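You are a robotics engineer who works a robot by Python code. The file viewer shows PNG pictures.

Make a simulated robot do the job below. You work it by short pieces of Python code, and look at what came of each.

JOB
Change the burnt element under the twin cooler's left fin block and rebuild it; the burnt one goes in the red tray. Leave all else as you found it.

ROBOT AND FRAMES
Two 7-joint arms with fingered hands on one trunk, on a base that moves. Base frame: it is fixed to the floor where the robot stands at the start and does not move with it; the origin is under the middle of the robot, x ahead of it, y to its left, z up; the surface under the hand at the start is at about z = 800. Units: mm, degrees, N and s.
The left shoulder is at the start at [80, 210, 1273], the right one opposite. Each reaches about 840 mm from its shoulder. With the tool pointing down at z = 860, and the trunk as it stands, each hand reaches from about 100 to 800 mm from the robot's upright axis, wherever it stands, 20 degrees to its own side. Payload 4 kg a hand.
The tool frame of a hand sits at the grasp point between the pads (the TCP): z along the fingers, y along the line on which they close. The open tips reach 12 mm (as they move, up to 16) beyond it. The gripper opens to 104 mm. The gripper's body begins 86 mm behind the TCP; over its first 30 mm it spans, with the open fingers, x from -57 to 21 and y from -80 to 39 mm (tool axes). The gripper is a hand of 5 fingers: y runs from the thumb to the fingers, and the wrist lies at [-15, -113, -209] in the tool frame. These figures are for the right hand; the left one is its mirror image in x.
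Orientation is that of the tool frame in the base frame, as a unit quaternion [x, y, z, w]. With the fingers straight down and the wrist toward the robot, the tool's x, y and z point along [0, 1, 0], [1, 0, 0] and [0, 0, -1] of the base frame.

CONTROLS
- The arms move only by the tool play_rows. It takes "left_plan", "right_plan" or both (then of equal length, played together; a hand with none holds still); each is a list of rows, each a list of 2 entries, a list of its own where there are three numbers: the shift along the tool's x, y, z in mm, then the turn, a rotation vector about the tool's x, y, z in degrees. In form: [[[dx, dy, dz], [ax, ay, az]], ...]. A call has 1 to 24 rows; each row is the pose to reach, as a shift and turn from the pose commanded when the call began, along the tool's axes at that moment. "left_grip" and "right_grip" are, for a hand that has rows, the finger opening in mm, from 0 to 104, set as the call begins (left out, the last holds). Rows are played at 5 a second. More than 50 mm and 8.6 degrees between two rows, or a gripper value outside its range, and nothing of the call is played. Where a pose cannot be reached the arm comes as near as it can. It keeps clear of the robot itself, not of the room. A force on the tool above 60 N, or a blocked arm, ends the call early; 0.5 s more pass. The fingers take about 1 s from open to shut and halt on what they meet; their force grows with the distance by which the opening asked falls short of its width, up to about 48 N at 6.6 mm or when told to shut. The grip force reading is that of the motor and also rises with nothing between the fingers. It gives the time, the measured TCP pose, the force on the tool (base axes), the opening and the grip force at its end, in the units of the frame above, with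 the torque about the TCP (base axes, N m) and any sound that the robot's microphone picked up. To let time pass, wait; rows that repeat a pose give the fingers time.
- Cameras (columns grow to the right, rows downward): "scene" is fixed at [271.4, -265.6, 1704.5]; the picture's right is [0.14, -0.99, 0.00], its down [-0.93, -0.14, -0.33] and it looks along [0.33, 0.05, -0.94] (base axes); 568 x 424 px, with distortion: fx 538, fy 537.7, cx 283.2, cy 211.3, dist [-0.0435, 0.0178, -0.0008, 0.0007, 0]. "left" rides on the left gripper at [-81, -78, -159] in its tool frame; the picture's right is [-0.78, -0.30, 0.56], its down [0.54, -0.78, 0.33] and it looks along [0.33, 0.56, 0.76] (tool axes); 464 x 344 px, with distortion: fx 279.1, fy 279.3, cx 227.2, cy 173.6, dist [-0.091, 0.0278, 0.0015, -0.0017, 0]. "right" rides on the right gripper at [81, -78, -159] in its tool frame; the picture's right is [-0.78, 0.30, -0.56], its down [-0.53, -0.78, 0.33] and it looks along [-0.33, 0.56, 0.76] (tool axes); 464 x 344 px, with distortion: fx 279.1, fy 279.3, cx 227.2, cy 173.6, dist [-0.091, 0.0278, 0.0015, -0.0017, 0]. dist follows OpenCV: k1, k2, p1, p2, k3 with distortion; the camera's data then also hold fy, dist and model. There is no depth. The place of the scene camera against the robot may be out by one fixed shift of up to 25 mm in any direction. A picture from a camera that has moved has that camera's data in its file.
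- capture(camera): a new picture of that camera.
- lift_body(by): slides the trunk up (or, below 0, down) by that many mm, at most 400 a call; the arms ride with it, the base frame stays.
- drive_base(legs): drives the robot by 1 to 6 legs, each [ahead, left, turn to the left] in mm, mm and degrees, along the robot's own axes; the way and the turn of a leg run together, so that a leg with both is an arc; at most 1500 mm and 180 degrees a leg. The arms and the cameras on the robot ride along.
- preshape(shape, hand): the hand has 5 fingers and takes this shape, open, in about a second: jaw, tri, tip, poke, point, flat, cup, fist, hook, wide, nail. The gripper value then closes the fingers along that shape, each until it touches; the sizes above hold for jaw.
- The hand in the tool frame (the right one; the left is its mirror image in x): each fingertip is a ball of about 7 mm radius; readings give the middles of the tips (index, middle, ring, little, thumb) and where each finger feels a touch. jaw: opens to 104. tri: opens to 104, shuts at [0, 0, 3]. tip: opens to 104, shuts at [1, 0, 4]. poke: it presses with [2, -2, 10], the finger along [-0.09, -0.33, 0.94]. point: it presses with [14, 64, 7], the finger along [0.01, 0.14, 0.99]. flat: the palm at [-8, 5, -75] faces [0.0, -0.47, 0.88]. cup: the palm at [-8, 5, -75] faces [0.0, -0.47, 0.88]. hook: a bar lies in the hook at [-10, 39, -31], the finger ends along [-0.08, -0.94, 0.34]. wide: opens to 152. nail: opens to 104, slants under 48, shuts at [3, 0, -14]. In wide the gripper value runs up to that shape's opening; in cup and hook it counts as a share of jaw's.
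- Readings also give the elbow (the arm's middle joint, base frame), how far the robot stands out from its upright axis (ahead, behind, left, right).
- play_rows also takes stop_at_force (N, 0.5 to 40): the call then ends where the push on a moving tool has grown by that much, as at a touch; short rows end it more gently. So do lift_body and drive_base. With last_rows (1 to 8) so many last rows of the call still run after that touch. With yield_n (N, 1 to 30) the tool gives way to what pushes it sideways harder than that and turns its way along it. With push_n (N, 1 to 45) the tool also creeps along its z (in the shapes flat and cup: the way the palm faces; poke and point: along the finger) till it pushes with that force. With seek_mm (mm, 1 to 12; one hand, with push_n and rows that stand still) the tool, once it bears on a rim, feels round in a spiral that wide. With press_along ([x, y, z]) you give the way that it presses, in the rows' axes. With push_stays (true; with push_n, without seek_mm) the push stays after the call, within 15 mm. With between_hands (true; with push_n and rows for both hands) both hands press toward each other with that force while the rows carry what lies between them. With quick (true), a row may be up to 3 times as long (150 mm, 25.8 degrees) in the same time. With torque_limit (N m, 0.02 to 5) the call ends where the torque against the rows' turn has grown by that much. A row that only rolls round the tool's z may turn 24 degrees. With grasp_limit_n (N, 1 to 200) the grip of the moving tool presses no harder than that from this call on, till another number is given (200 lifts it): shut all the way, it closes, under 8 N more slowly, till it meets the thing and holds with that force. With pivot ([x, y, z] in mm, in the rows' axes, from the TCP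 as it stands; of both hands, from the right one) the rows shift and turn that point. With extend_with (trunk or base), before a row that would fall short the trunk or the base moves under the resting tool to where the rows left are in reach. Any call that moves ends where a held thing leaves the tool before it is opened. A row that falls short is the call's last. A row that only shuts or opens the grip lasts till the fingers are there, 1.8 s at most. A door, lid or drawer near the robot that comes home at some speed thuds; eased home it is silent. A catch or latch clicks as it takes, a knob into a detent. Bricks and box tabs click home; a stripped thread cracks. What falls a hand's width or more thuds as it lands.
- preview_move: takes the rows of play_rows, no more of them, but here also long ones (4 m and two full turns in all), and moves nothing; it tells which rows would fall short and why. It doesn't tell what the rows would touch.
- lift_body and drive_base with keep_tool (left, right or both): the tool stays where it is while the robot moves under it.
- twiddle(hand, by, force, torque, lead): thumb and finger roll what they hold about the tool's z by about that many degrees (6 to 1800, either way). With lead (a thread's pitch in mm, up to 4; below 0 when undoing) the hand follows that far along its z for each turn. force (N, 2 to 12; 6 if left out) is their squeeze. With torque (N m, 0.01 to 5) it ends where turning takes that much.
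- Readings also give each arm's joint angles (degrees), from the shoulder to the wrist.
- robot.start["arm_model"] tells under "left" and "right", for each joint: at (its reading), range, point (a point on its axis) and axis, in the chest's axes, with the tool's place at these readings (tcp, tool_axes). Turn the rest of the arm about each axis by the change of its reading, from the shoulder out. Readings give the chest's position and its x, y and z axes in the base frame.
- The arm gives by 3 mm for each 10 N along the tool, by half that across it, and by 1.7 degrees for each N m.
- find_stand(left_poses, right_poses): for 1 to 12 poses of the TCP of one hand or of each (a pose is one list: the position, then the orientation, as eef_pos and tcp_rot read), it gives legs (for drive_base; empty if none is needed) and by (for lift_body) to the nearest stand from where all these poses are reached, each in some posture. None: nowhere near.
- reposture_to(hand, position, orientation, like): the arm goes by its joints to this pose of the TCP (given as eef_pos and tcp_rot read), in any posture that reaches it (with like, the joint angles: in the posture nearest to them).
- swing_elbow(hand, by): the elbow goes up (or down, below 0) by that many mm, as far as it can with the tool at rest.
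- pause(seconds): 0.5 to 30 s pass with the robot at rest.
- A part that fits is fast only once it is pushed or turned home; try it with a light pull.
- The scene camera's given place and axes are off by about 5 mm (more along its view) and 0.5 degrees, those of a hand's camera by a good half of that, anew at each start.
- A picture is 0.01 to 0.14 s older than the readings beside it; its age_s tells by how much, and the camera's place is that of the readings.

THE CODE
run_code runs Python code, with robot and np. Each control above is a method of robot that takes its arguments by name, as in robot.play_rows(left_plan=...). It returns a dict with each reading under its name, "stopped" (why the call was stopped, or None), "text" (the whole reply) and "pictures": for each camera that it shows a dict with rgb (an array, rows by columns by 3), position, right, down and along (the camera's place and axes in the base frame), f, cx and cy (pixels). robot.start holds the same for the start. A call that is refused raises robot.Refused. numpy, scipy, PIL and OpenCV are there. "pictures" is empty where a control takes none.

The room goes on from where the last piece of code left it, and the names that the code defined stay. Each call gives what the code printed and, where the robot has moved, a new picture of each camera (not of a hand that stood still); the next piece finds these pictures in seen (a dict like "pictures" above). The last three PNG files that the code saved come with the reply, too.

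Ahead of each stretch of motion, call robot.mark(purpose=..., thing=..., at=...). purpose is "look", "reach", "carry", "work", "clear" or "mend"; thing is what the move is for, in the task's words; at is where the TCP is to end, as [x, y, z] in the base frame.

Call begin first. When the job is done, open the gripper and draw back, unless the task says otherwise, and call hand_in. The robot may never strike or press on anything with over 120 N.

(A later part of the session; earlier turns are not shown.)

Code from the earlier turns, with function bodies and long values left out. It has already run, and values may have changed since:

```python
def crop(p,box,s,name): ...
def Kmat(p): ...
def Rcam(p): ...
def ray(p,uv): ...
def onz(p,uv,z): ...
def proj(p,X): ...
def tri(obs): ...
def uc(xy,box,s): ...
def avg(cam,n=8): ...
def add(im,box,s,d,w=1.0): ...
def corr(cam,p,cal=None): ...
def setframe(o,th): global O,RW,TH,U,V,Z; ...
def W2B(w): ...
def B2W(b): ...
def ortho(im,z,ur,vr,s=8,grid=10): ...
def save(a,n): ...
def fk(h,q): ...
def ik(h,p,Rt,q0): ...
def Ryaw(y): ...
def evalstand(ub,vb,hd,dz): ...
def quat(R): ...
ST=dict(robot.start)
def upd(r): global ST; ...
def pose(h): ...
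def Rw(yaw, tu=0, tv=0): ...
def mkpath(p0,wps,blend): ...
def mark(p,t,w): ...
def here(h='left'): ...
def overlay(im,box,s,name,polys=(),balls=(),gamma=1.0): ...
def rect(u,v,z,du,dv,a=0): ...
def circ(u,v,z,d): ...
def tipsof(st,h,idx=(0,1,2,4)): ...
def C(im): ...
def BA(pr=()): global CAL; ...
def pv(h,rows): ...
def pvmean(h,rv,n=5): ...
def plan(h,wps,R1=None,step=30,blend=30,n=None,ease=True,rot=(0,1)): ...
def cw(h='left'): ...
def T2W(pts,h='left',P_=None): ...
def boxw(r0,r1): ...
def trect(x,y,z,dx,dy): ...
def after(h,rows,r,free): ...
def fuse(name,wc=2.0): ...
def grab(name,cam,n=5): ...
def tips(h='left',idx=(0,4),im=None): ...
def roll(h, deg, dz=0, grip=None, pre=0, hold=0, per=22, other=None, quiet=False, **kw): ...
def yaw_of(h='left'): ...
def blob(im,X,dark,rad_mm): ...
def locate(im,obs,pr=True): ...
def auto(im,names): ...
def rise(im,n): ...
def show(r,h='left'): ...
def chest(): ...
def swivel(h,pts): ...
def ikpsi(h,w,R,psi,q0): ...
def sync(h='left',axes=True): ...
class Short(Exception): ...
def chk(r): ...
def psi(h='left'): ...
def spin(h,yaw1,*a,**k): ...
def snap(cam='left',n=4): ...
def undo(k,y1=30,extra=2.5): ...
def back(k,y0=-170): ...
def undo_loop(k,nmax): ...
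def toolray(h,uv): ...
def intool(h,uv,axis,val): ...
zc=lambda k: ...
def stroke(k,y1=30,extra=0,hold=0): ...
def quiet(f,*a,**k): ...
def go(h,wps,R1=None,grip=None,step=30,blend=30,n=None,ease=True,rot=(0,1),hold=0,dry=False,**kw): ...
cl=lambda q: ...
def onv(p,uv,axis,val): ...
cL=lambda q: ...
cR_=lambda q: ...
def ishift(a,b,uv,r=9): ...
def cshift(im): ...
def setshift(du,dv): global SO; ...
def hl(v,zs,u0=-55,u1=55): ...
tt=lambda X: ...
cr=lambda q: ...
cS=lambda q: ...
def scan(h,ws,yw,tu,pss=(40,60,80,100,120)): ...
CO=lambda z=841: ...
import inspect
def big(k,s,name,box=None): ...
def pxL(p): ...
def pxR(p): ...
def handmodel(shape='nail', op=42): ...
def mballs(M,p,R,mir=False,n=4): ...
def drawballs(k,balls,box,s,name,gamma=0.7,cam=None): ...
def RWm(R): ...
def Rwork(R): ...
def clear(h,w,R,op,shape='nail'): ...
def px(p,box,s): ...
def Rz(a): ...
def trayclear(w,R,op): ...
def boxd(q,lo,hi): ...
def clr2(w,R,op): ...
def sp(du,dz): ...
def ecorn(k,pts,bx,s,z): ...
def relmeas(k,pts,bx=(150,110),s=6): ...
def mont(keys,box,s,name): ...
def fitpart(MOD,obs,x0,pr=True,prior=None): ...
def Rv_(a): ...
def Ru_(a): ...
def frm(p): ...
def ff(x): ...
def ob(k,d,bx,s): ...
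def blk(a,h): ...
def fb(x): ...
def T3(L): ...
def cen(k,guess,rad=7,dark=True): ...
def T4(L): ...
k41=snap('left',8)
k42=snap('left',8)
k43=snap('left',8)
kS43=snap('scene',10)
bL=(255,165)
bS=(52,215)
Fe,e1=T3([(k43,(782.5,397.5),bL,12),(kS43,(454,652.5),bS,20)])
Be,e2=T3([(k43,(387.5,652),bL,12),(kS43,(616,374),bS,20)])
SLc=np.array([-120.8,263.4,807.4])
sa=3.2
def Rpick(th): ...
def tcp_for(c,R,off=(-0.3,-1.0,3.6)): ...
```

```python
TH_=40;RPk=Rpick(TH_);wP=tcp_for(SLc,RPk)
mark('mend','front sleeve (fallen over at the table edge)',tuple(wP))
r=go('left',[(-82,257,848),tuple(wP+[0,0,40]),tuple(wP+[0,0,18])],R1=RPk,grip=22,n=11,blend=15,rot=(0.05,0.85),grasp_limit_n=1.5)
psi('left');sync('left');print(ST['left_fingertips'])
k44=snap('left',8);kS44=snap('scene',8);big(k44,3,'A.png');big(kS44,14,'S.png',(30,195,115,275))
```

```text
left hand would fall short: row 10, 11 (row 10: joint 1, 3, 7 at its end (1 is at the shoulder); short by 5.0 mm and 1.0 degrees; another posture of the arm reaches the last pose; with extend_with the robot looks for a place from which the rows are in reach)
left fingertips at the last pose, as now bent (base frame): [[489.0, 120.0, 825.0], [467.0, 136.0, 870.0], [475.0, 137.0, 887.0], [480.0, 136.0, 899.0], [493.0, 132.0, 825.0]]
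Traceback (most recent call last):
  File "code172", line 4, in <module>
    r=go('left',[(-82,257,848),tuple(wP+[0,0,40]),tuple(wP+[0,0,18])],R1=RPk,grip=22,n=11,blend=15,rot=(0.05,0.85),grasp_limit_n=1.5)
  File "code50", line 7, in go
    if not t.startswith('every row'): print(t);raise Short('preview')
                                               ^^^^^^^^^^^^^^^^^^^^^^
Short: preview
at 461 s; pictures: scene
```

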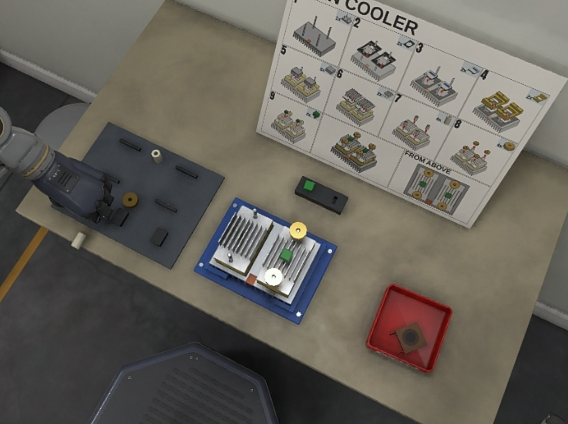

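```python
q0=np.array(ST['left_joint angles']);print(q0,psi('left'))
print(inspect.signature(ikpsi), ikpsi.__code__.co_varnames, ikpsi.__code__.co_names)
for th in(40,50):
  R=Rpick(th);w=tcp_for(SLc,R)
  for ps in(20,40,60,80,100,120):
    try:
        o_=ikpsi('left',w,R,ps,q0);print(th,ps,np.round(o_[0],0) if isinstance(o_,tuple) else np.round(o_,0), o_[1:] if isinstance(o_,tuple) else '')
    except Exception as e: print('E',e)
```

```text
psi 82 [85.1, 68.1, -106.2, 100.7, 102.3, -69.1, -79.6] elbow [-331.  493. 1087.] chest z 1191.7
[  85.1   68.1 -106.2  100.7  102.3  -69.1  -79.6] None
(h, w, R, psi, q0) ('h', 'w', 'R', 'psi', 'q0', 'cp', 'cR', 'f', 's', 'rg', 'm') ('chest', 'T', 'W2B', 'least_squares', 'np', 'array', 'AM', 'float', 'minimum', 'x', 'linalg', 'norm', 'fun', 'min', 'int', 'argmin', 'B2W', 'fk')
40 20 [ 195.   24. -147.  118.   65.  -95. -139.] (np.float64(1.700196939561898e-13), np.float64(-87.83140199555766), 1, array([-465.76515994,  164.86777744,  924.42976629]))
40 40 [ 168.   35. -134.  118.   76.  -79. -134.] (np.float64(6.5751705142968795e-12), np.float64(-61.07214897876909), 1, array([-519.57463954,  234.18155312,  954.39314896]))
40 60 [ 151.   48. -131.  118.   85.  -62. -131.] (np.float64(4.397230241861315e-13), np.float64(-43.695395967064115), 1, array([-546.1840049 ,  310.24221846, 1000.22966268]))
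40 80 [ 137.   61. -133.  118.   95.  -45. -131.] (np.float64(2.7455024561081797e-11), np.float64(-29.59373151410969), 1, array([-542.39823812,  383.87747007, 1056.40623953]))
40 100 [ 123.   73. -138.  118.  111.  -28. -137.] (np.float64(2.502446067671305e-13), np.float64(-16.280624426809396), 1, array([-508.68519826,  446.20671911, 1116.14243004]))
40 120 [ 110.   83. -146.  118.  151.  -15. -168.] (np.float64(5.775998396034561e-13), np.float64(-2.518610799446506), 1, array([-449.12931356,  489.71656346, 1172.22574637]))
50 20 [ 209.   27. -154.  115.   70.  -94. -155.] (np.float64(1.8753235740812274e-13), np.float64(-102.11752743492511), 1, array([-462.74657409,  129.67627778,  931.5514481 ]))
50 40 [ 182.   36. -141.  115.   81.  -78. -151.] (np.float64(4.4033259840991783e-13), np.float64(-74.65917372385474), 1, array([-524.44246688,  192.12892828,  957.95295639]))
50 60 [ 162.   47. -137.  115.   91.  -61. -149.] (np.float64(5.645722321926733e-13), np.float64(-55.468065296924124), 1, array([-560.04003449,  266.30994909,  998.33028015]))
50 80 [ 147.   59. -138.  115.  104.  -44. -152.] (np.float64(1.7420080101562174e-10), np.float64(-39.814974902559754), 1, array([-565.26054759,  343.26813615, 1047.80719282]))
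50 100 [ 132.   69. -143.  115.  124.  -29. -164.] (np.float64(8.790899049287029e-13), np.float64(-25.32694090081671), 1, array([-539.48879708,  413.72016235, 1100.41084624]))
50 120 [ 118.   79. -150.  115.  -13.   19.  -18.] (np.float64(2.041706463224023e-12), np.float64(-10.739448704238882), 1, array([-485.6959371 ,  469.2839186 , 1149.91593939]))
at 461 s; pictures: none, as the robot has not moved
```

```python
def best(w,R,pss=(20,35,50,65,80,95,110,125)):
    out=[]
    for ps in pss:
        q,e,m,j,el=ikpsi('left',np.array(w,float),R,ps,q0)
        if e<1e-3: out.append((round(m),ps,j,np.round(q).astype(int).tolist()))
    return sorted(out,reverse=True)[:2]
for th in(15,20,25,30,-30,-40):
    R=Rpick(th);print('pick',th,best(tcp_for(SLc,R),R))
for ln in(60,70):
  for yw in(0,-20,-40,-60,-90):
    R=Rz(yw)@Rw(0,-ln);print('ins',ln,yw,best((-41,0,915),R))
```

```text
pick 15 [(11, 110, 1, [96, 85, -131, 114, 113, -33, -100]), (8, 125, 3, [87, 94, -139, 114, 134, -23, -114])]
pick 20 [(7, 110, 1, [100, 84, -133, 116, 112, -30, -105]), (6, 125, 3, [90, 93, -141, 116, 135, -19, -122])]
pick 25 [(5, 125, 3, [94, 91, -142, 117, 139, -16, -133]), (3, 110, 1, [104, 83, -135, 117, 112, -26, -112])]
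pick 30 [(3, 125, 3, [98, 90, -144, 118, 147, -14, -148]), (-1, 110, 1, [108, 81, -137, 118, 114, -24, -121])]
pick -30 [(33, 95, 3, [71, 72, -114, 82, 119, -81, -72]), (25, 80, 6, [74, 62, -104, 82, 107, -90, -68])]
pick -40 [(26, 95, 6, [65, 69, -113, 73, 122, -89, -70]), (23, 110, 3, [60, 77, -124, 73, 134, -82, -75])]
ins 60 0 [(20, 65, 3, [76, 53, -127, 121, 12, -21, 102]), (20, 50, 1, [87, 42, -126, 121, 32, -26, 71])]
ins 60 -20 [(36, 65, 3, [71, 52, -111, 109, 92, -29, 21]), (30, 80, 3, [65, 63, -117, 109, 105, -17, 16])]
ins 60 -40 [(49, 65, 3, [57, 53, -98, 94, 115, -51, -3]), (49, 50, 1, [58, 42, -88, 94, 102, -61, 1])]
ins 60 -60 [(41, 65, 5, [40, 56, -87, 77, 123, -71, -16]), (35, 50, 6, [39, 46, -75, 77, 110, -80, -12])]
ins 60 -90 [(20, 80, 6, [15, 67, -90, 50, 136, -95, -37]), (15, 65, 6, [14, 61, -76, 50, 123, -100, -33])]
ins 70 0 [(16, 65, 3, [82, 50, -131, 116, 7, -6, 107]), (14, 80, 3, [71, 60, -133, 116, 122, 13, 1])]
ins 70 -20 [(33, 65, 3, [74, 49, -114, 104, 117, -29, -1]), (27, 50, 1, [80, 38, -110, 104, 102, -40, 6])]
ins 70 -40 [(49, 50, 1, [58, 40, -89, 88, 113, -63, -5]), (42, 35, 6, [56, 30, -77, 88, 101, -73, -2])]
ins 70 -60 [(34, 65, 5, [38, 53, -87, 70, 130, -76, -19]), (32, 50, 6, [37, 45, -74, 70, 117, -83, -14])]
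ins 70 -90 [(12, 80, 6, [10, 65, -89, 39, 141, -103, -36]), (10, 95, 5, [9, 70, -103, 39, 154, -100, -41])]
at 461 s; pictures: none, as the robot has not moved
```

```python
for yw in(-90,-110,-130,-150,-170):
    R=Rz(yw)@Rw(0,55);print('ins',yw,best((-41,0,915),R),np.round(Rwork(R)[:,2],2))
TH_=-35;RPk=Rpick(TH_);wP=tcp_for(SLc,RPk);print(wP,best(wP,RPk))
a_t=Rwork(RPk).T@(Rz(sa)@np.array([1,0,0]));print('axis in tool',a_t,'-> at insertion',Rwork(Rz(-130)@Rw(0,55))@a_t)
```

```text
ins -90 [(17, 95, 3, [31, 77, -130, 130, -16, -61, 32]), (17, 80, 4, [39, 66, -126, 130, -15, -58, 17])] [ 0.82  0.   -0.57]
ins -110 [(21, 80, 4, [58, 66, -122, 126, 16, -23, -26]), (21, 65, 4, [65, 55, -119, 126, 34, -29, -54])] [ 0.77 -0.28 -0.57]
ins -130 [(31, 80, 4, [60, 67, -113, 116, 102, -27, -116]), (31, 65, 4, [65, 55, -107, 116, 92, -40, -114])] [ 0.63 -0.53 -0.57]
ins -150 [(38, 50, 7, [56, 44, -87, 102, 101, -72, -134]), (35, 65, 7, [56, 56, -96, 102, 112, -60, -137])] [ 0.41 -0.71 -0.57]
ins -170 [(25, 50, 6, [40, 48, -75, 87, 109, -90, -147]), (21, 65, 7, [42, 58, -87, 87, 120, -81, -151])] [ 0.14 -0.81 -0.57]
[-118.43716051  262.53054157  810.17687443] [(30, 95, 6, [68, 70, -113, 78, 120, -85, -71]), (23, 110, 3, [63, 79, -124, 78, 133, -77, -76])]
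axis in tool [ 0.81915204 -0.         -0.57357644] -> at insertion [0. 0. 1.]
at 461 s; pictures: none, as the robot has not moved
```

```python
mark('mend','front sleeve (fallen over at the table edge)',tuple(wP))
r=go('left',[(-85,257,846),tuple(wP+[0,0,32]),tuple(wP+[0,0,17])],R1=RPk,grip=22,n=10,blend=12,rot=(0.1,0.85),grasp_limit_n=1.5)
psi('left');sync('left');print(ST['left_fingertips'])
k44=snap('left',8);kS44=snap('scene',8);big(k44,3,'A.png');big(kS44,14,'S.png',(35,195,120,275))
```

```text
left W [-120.7  263.5  828.3] yaw -86.7 tilt [-32.9  -1.9] F [-0.2 -0.5  0.3]  T [-0.    0.01 -0.05] gap 20.1 gf 0.0 t 463.8
   meas-cmd [-2.24  1.01  1.12] [-0.03  0.11  0.15] cmd [-118.4  262.5  827.2]
   psi 90 [70.5, 68.8, -108.8, 80.4, 117.2, -88.8, -67.5] elbow [-261.  483. 1091.] chest z 1194.1
sync left [-118.39  262.55  827.4 ] yaw -86.78 tilt [-32.83  -1.86] vs tracked [0.05 0.02 0.22] vs meas [ 2.29 -0.99 -0.9 ]
[[-0.3, 17.7, 4.0], [8.6, -3.8, -46.6], [24.8, -7.1, -55.7], [35.9, -8.0, -62.4], [-0.7, -18.6, 3.0]]
at 464 s; pictures: scene, left, A.png, S.png
```

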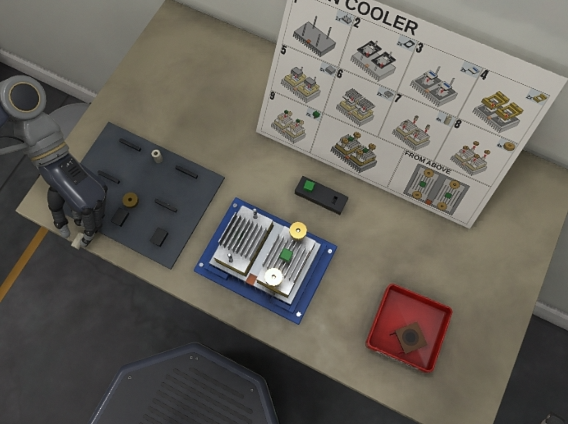

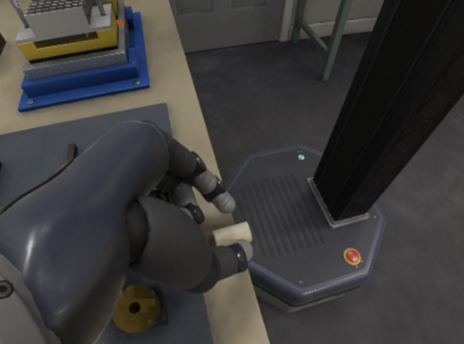

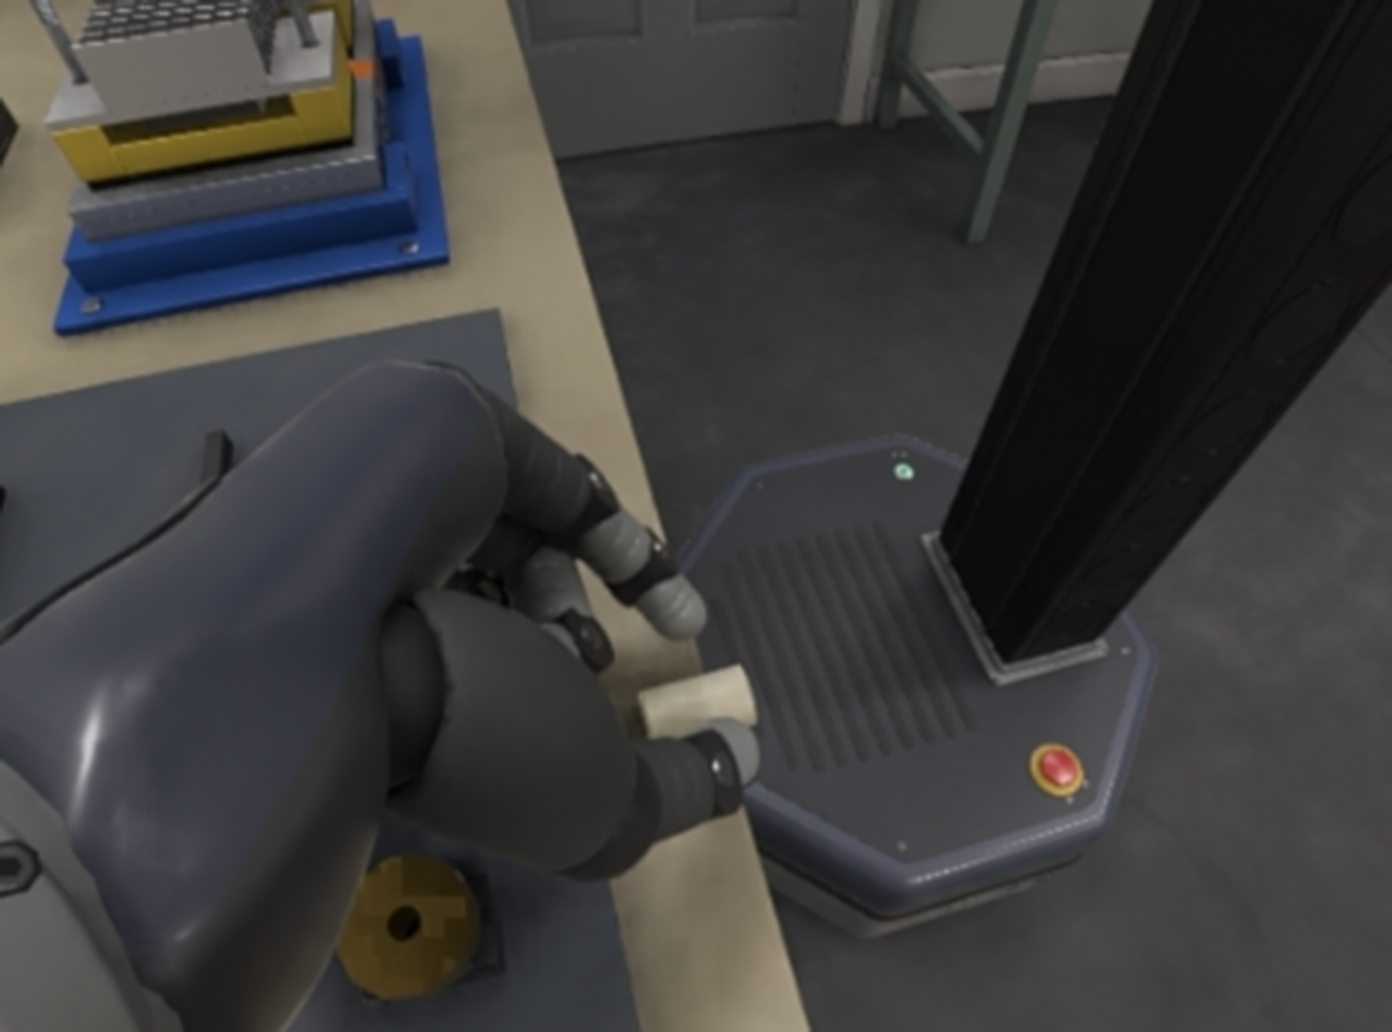

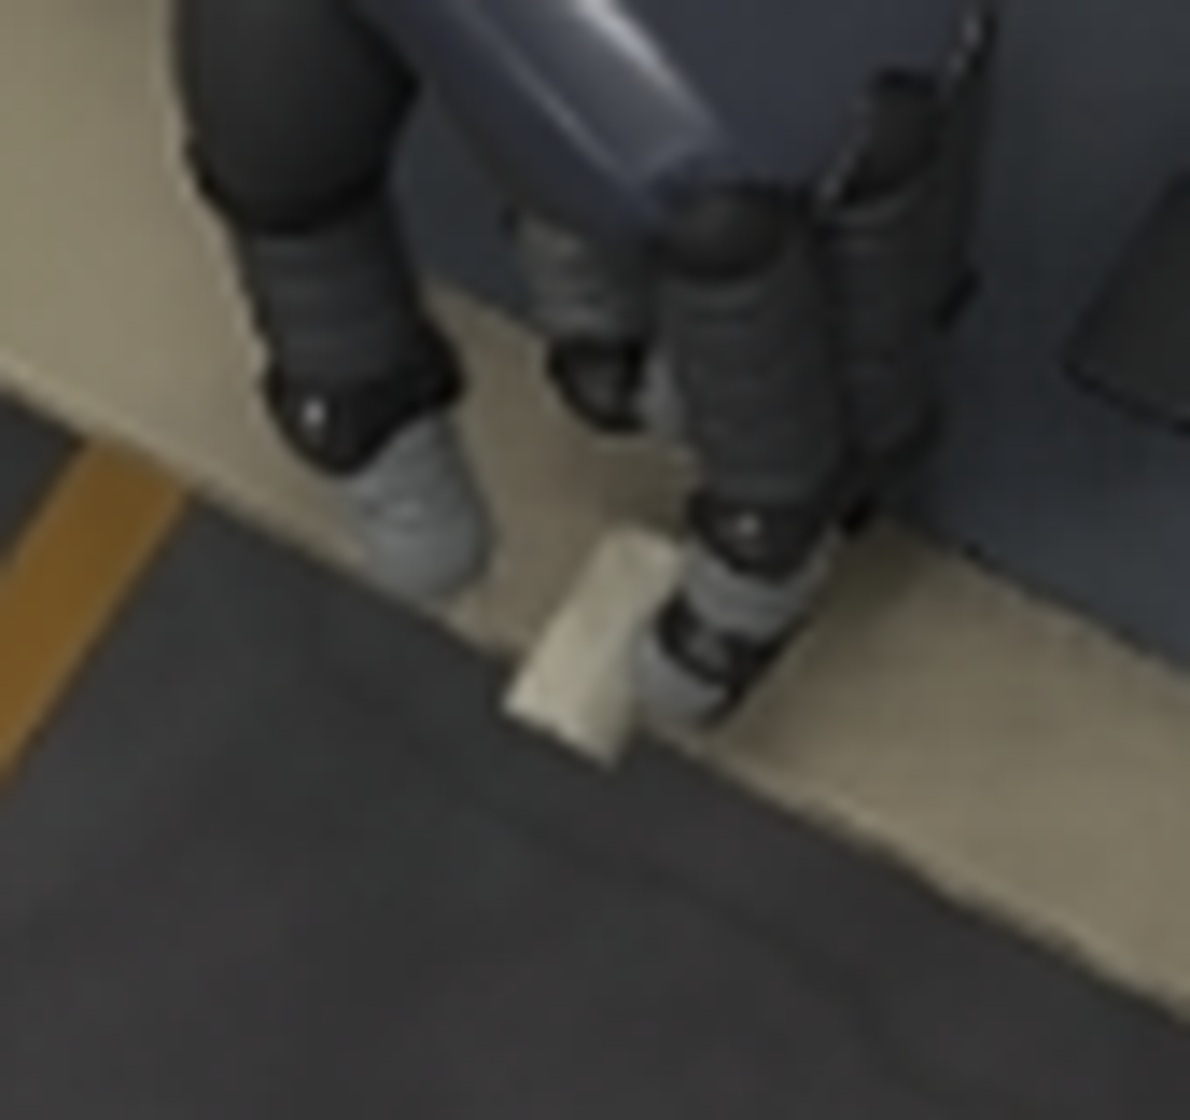

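```python
t44=auto(k44,['scrFL','scrBL'])
print([np.round(B2W(t[0]),1) for t in tips('left',(0,4),k44)])
print(relmeas(k44,{'Bs':((640,696),814)},(0,0),3))
big(k44,14,'A.png',(200,185,270,270))
overlay(k44,(200,185,270,270),14,'B.png',polys=[np.array([SLc+Rz(sa)@np.array([s*13.5,7*np.cos(t),7*np.sin(t)]) for t in np.linspace(0,2*np.pi,24)]) for s in(-1,1)],balls=tips('left',(0,4),k44))
overlay(kS44,(55,220,105,260),22,'S.png',polys=[np.array([SLc+Rz(sa)@np.array([s*13.5,7*np.cos(t),7*np.sin(t)]) for t in np.linspace(0,2*np.pi,24)]) for s in(-1,1)],balls=tips('left',(0,4),k44))
```

```text
2 features
L_130 located TCP [-119.09  263.36  827.84] shift [ 0.33  0.42 -0.04] res [ 0.2  0.1 -0.2  0. ]
[array([-120.9,  245.1,  824.8]), array([-122.8,  281.4,  825.8])]
{'Bs': array([-107.15148644,  259.53616198,  814.        ])}
at 464 s; pictures: A.png, B.png, S.png
```

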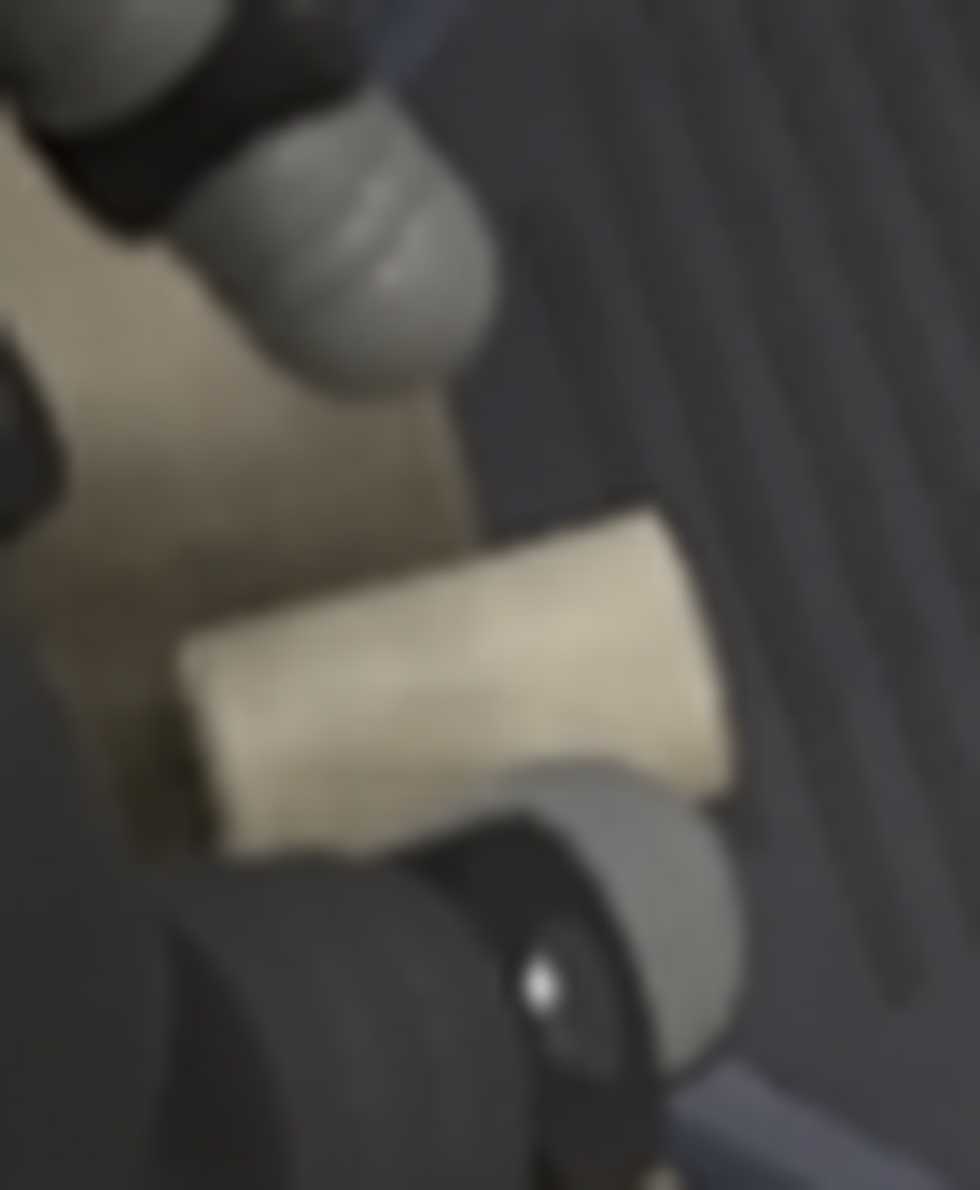

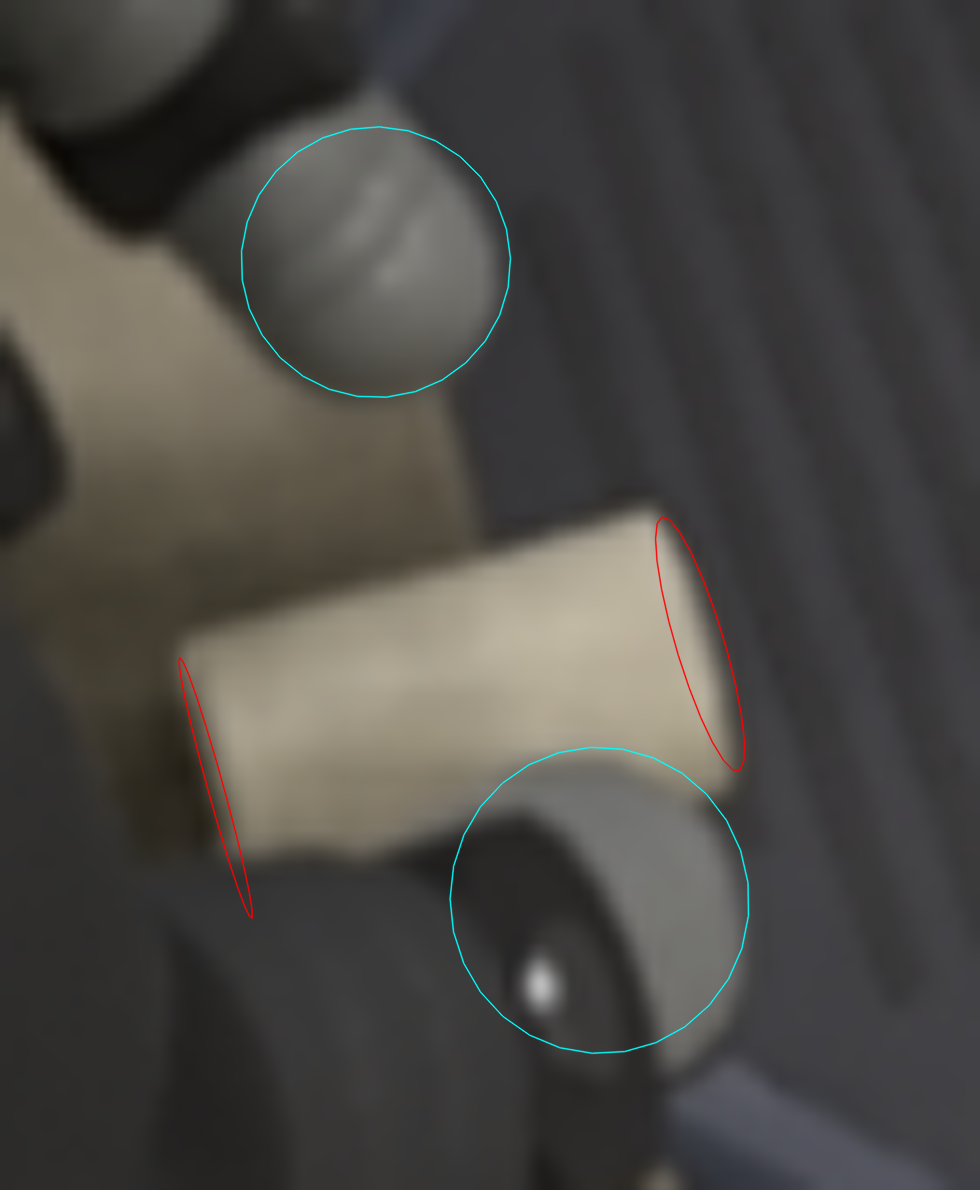

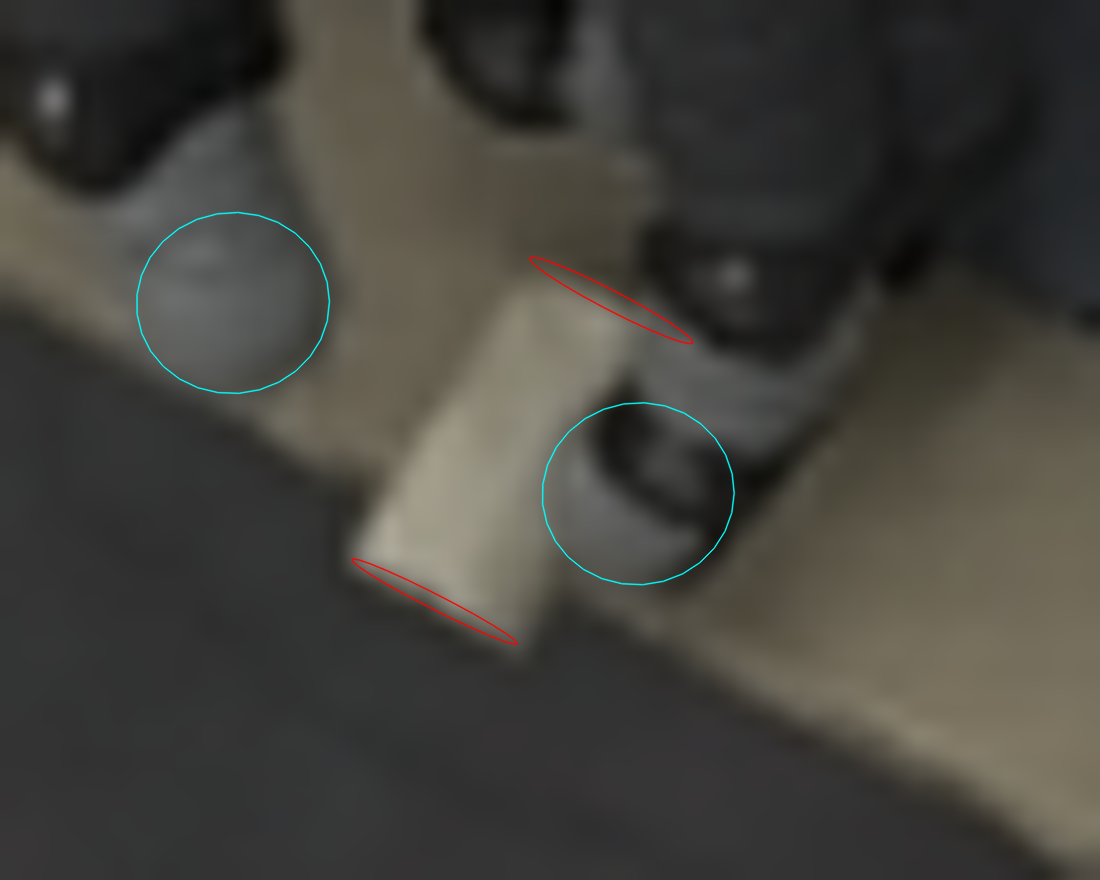

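```python
r=go('left',[(-114.2,262.9,820),(-114.2,262.9,808.3)],n=7,ease=False,blend=3,stop_at_force=1.5)
sync('left');print(ST['left_fingertips'])
k45=snap('left',8);kS45=snap('scene',8);t45=auto(k45,['scrFL','scrBL'])
print([np.round(B2W(t[0]),1) for t in tips('left',(0,4),k45)])
def cylp(c,a,L=27.5,r_=7.6):
    a=np.array(a,float);a/=np.linalg.norm(a);e1=np.cross(a,[0.3,0.1,1.]);e1/=np.linalg.norm(e1);e2=np.cross(a,e1)
    return [np.array([np.array(c)+s*L/2*a+r_*(np.cos(t)*e1+np.sin(t)*e2) for t in np.linspace(0,2*np.pi,24)]) for s in(-1,1)]
overlay(k45,(195,180,275,270),12,'B.png',polys=cylp(SLc,Rz(sa)@[1,0,0]),balls=tips('left',(0,4),k45))
overlay(kS45,(55,220,105,260),22,'S.png',polys=cylp(SLc,Rz(sa)@[1,0,0]),balls=tips('left',(0,4),k45))
```

```text
left W [-115.2  263.   813. ] yaw -86.7 tilt [-32.9  -2. ] F [ 0.2 -0.   0.4]  T [-0.05 -0.02  0.01] gap 20.8 gf 0.1 t 465.8
   | stopped in row 7 (left hand): the force on the tool changed by as much as was asked; the commanded pose now lies on the row's line, as far along as the tool got
   meas-cmd [-1.    0.06 -0.  ] [-0.15  0.07  0.05] cmd [-114.2  262.9  813. ]
sync left [-114.26  262.92  812.22] yaw -86.79 tilt [-32.85  -1.87] vs tracked [-0.06  0.02 -0.78] vs meas [ 0.95 -0.04 -0.78]
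[[-0.3, 17.7, 4.0], [8.6, -3.8, -46.6], [24.8, -7.1, -55.7], [35.9, -8.0, -62.4], [-0.7, -18.6, 3.0]]
2 features
L_132 located TCP [-114.37  263.95  812.52] shift [ 0.17  0.83 -0.27] res [ 0.4  0.3 -0.4 -0.1]
[array([-116.1,  245.3,  809.7]), array([-117.9,  281.6,  810.7])]
at 466 s; pictures: scene, left, B.png, S.png
```

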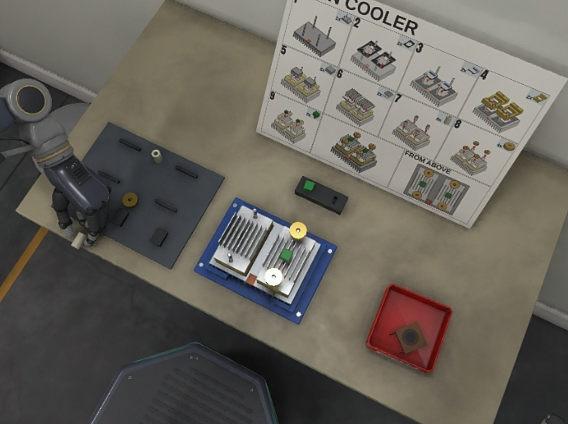

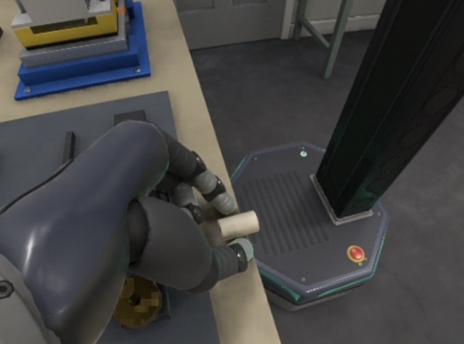

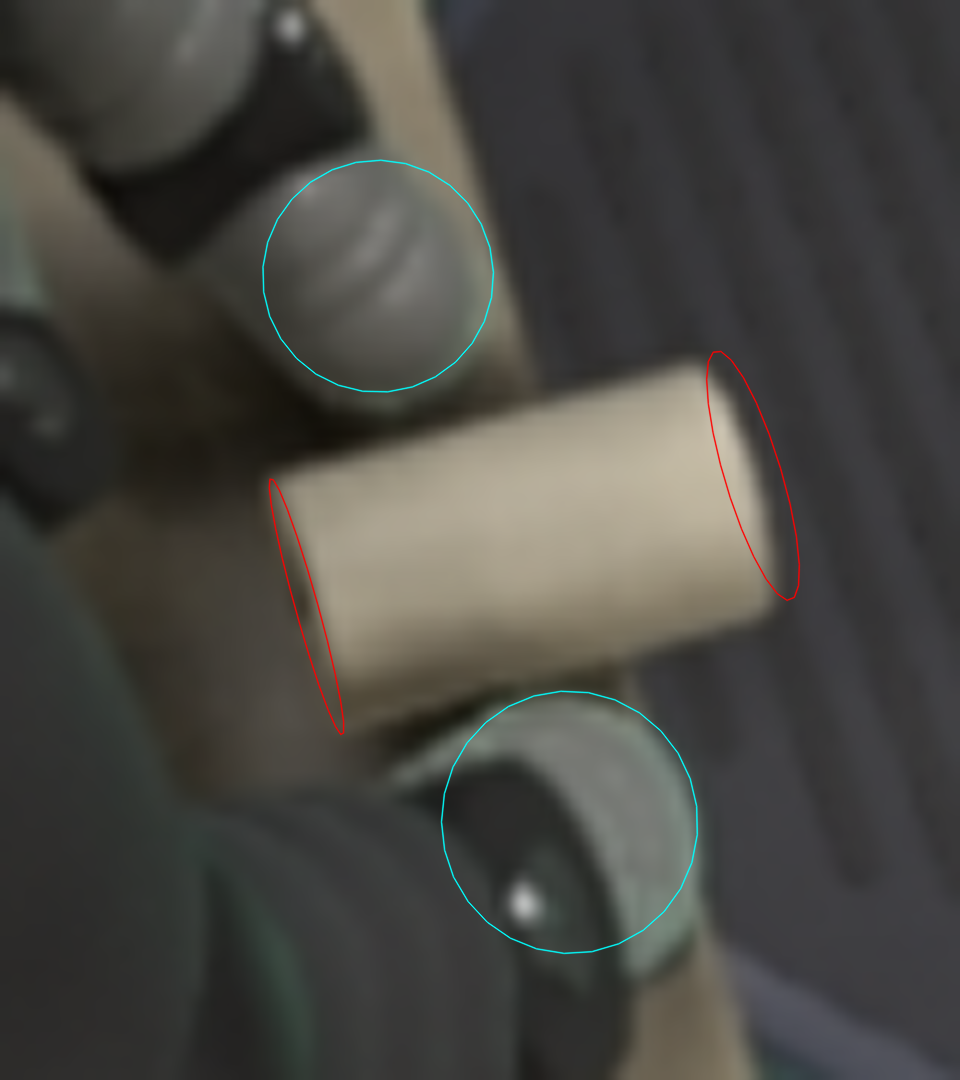

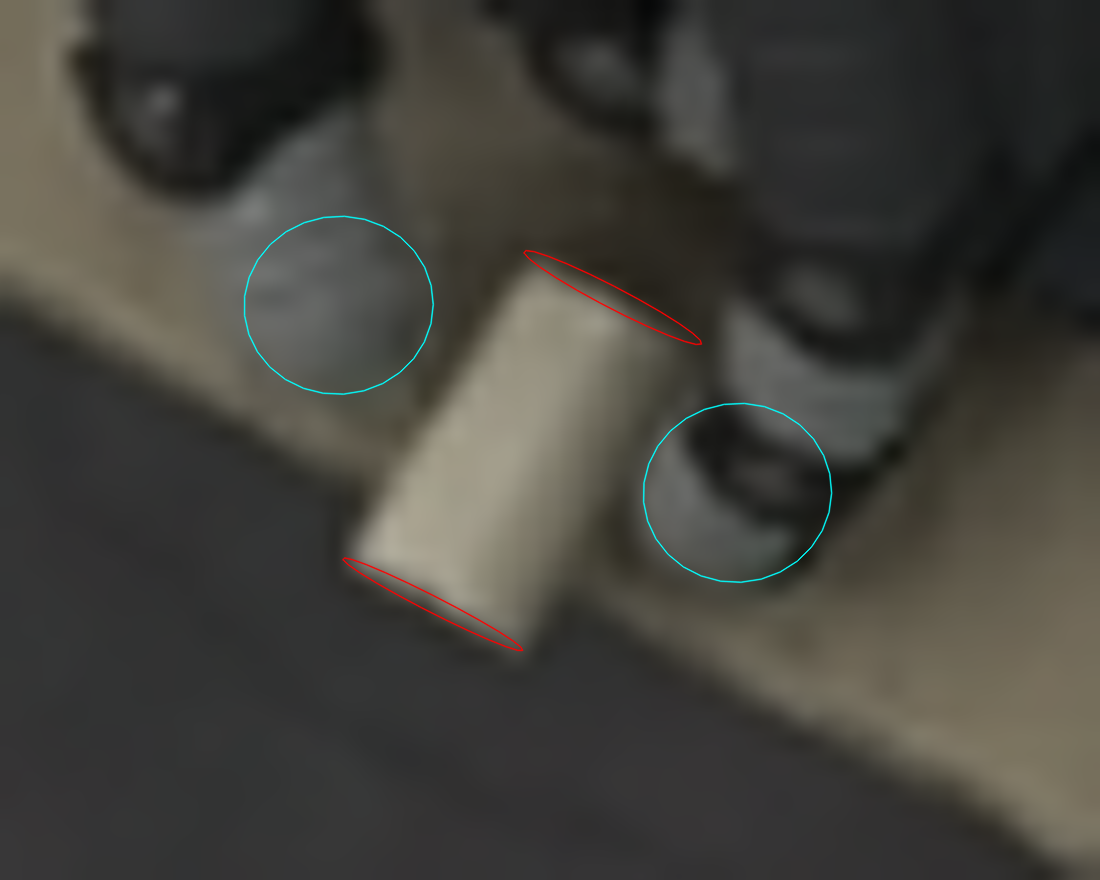

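```python
dn=(Rwork(RPk).T@np.array([0,0,-1.0])).round(4).tolist()
r=robot.play_rows(left_plan=[[[0,0,0],[0,0,0]]]*6,push_n=2,press_along=dn);upd(r);show(r)
sync('left');print(ST['left_fingertips'])
k46=snap('left',8);t46=auto(k46,['scrFL','scrBL'])
print([np.round(B2W(t[0]),1) for t in tips('left',(0,4),k46)])
overlay(k46,(195,180,275,270),12,'B.png',polys=cylp(SLc,Rz(sa)@[1,0,0]),balls=tips('left',(0,4),k46))
```

```text
left W [-114.   263.3  813. ] yaw -86.7 tilt [-32.9  -2. ] F [ 0.2 -0.   2.2] Fm [0.2 0.2 2.1] T [0.02 0.03 0.01] gap 20.9 gf 0.1 t 467.4
   | left_touch: [-, -, -, -, [5.7, -21.0, 12.0]]
sync left [-114.38  263.12  811.44] yaw -86.76 tilt [-32.83  -1.87] vs tracked [-0.12  0.19 -0.78] vs meas [-0.34 -0.13 -1.56]
[[-0.3, 17.7, 4.0], [8.6, -3.8, -46.6], [24.8, -7.1, -55.7], [35.9, -8.0, -62.4], [-0.7, -18.6, 3.0]]
2 features
L_134 located TCP [-114.06  264.09  812.4 ] shift [ 0.69  0.58 -0.07] res [ 0.2  0.2 -0.3 -0.1]
[array([-116.3,  245.7,  809.4]), array([-118.1,  281.9,  810.4])]
at 467 s; pictures: scene, B.png
```

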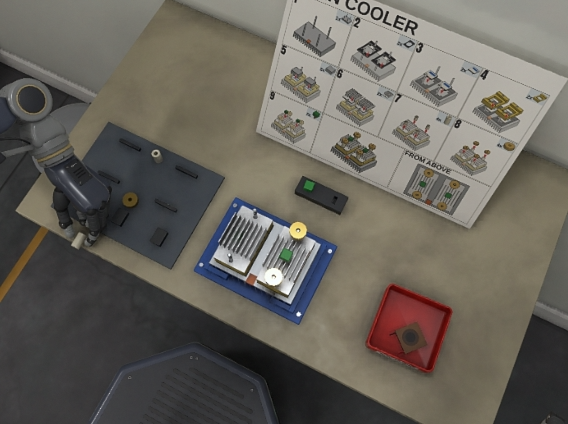

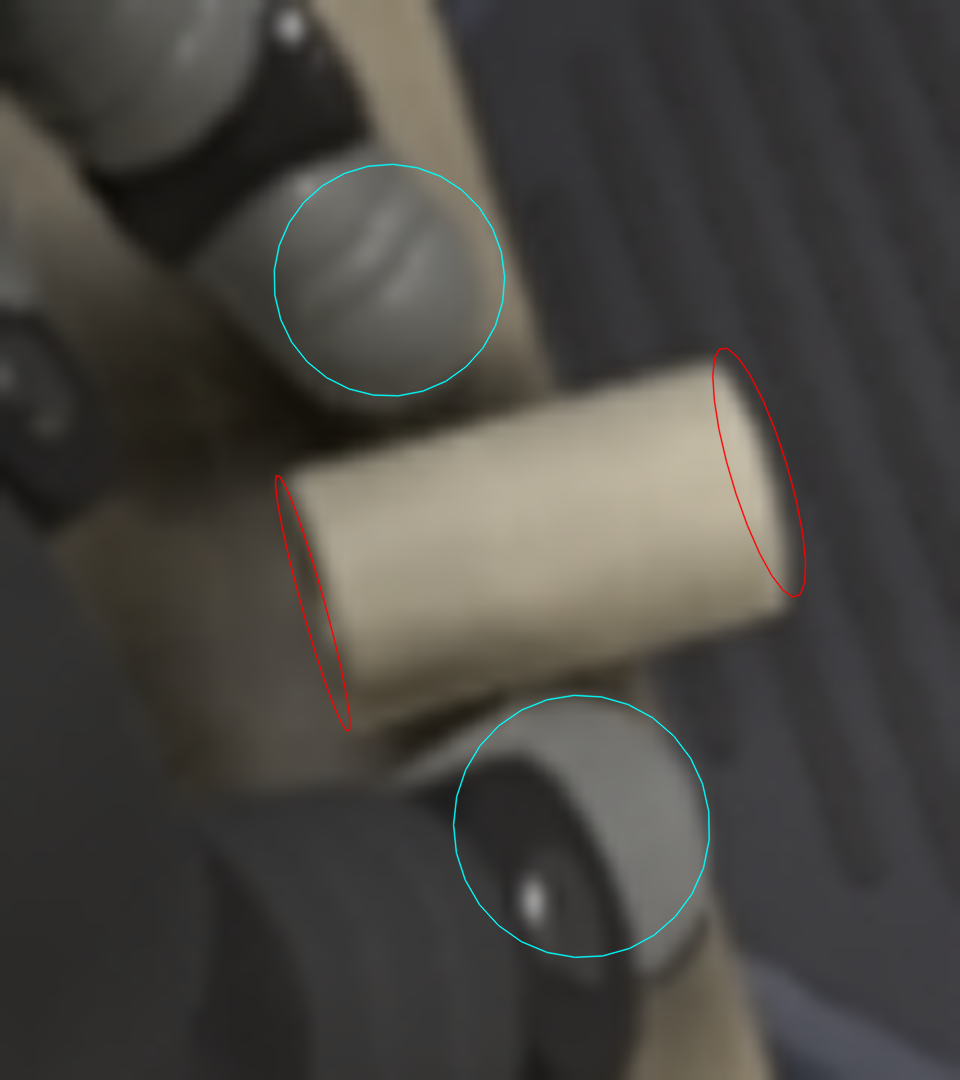

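```python
r=go('left',[(-115,263.1,813.2),(-126.4,262.4,813.2),(-126.4,262.4,809.7)],n=7,ease=False,blend=1,hold=1)
sync('left');print(ST['left_fingertips'])
k47=snap('left',8);kS47=snap('scene',8);t47=auto(k47,['scrFL','scrBL'])
print([np.round(B2W(t[0]),1) for t in tips('left',(0,4),k47)])
overlay(k47,(180,180,265,270),12,'B.png',polys=cylp(SLc,Rz(sa)@[1,0,0]),balls=tips('left',(0,4),k47))
overlay(kS47,(55,220,105,260),22,'S.png',polys=cylp(SLc,Rz(sa)@[1,0,0]),balls=tips('left',(0,4),k47))
```

```text
left W [-127.   262.9  809.3] yaw -86.7 tilt [-32.9  -2. ] F [ 0.1  0.9 -0.6]  T [-0.    0.03 -0.02] gap 21.4 gf 0.0 t 469.4
   meas-cmd [-0.6   0.49 -0.4 ] [-0.16  0.06  0.03] cmd [-126.4  262.4  809.7]
sync left [-126.47  262.44  809.49] yaw -86.76 tilt [-32.77  -1.92] vs tracked [-0.07  0.04 -0.21] vs meas [ 0.53 -0.44  0.19]
[[-0.3, 17.7, 4.0], [8.6, -3.8, -46.6], [24.8, -7.1, -55.7], [35.9, -8.0, -62.4], [-0.7, -18.6, 3.0]]
2 features
L_135 located TCP [-126.77  263.05  809.55] shift [0.22 0.35 0.17] res [ 0.3  0.3 -0.3 -0.2]
[array([-128.5,  244.9,  806.3]), array([-130.4,  281.1,  807.3])]
at 469 s; pictures: scene, left, B.png, S.png
```

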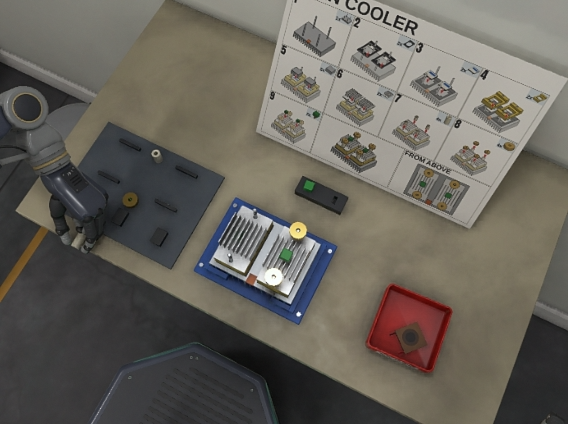

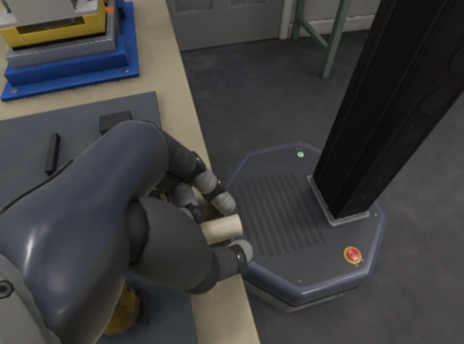

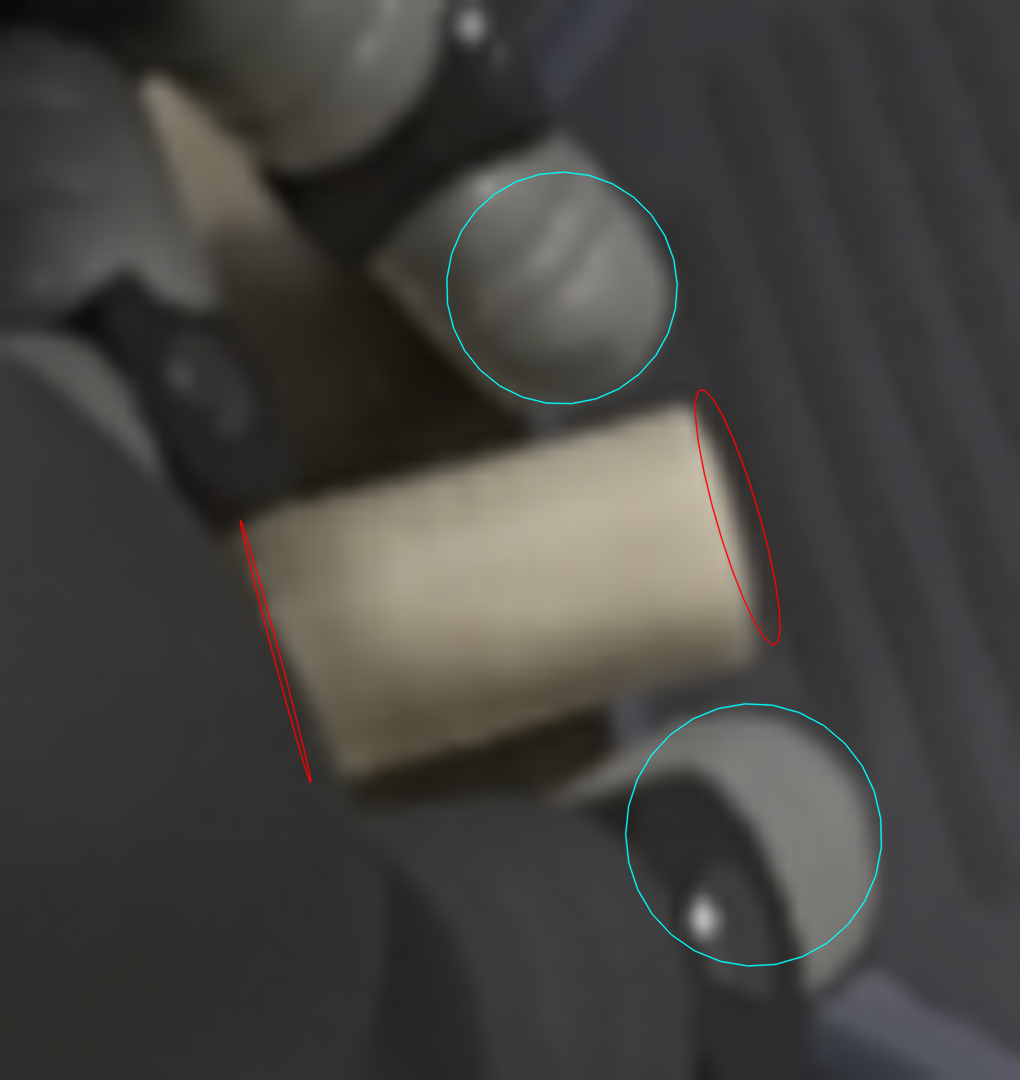

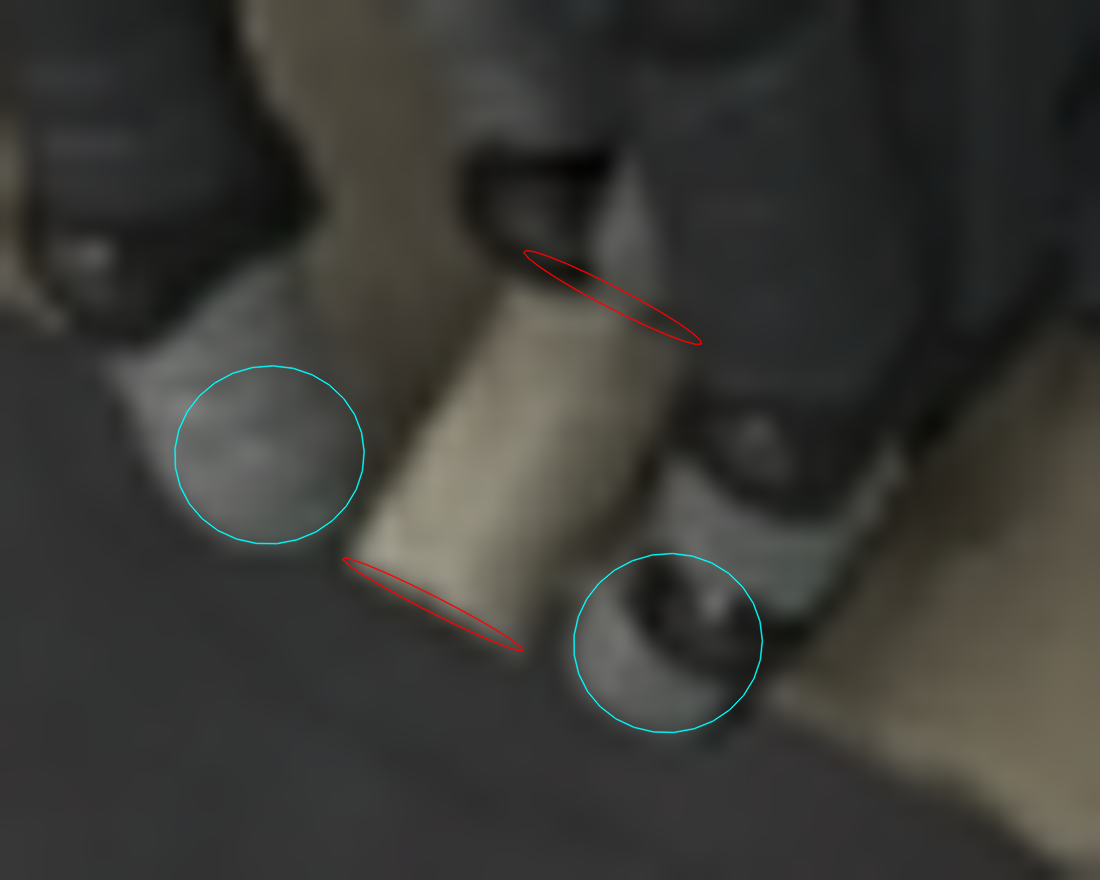

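```python
import inspect
k=snap('left',3); print(k)
big(k,2,'/tmp/a.png')
```

```text
L_137
at 469 s; pictures: a.png
```

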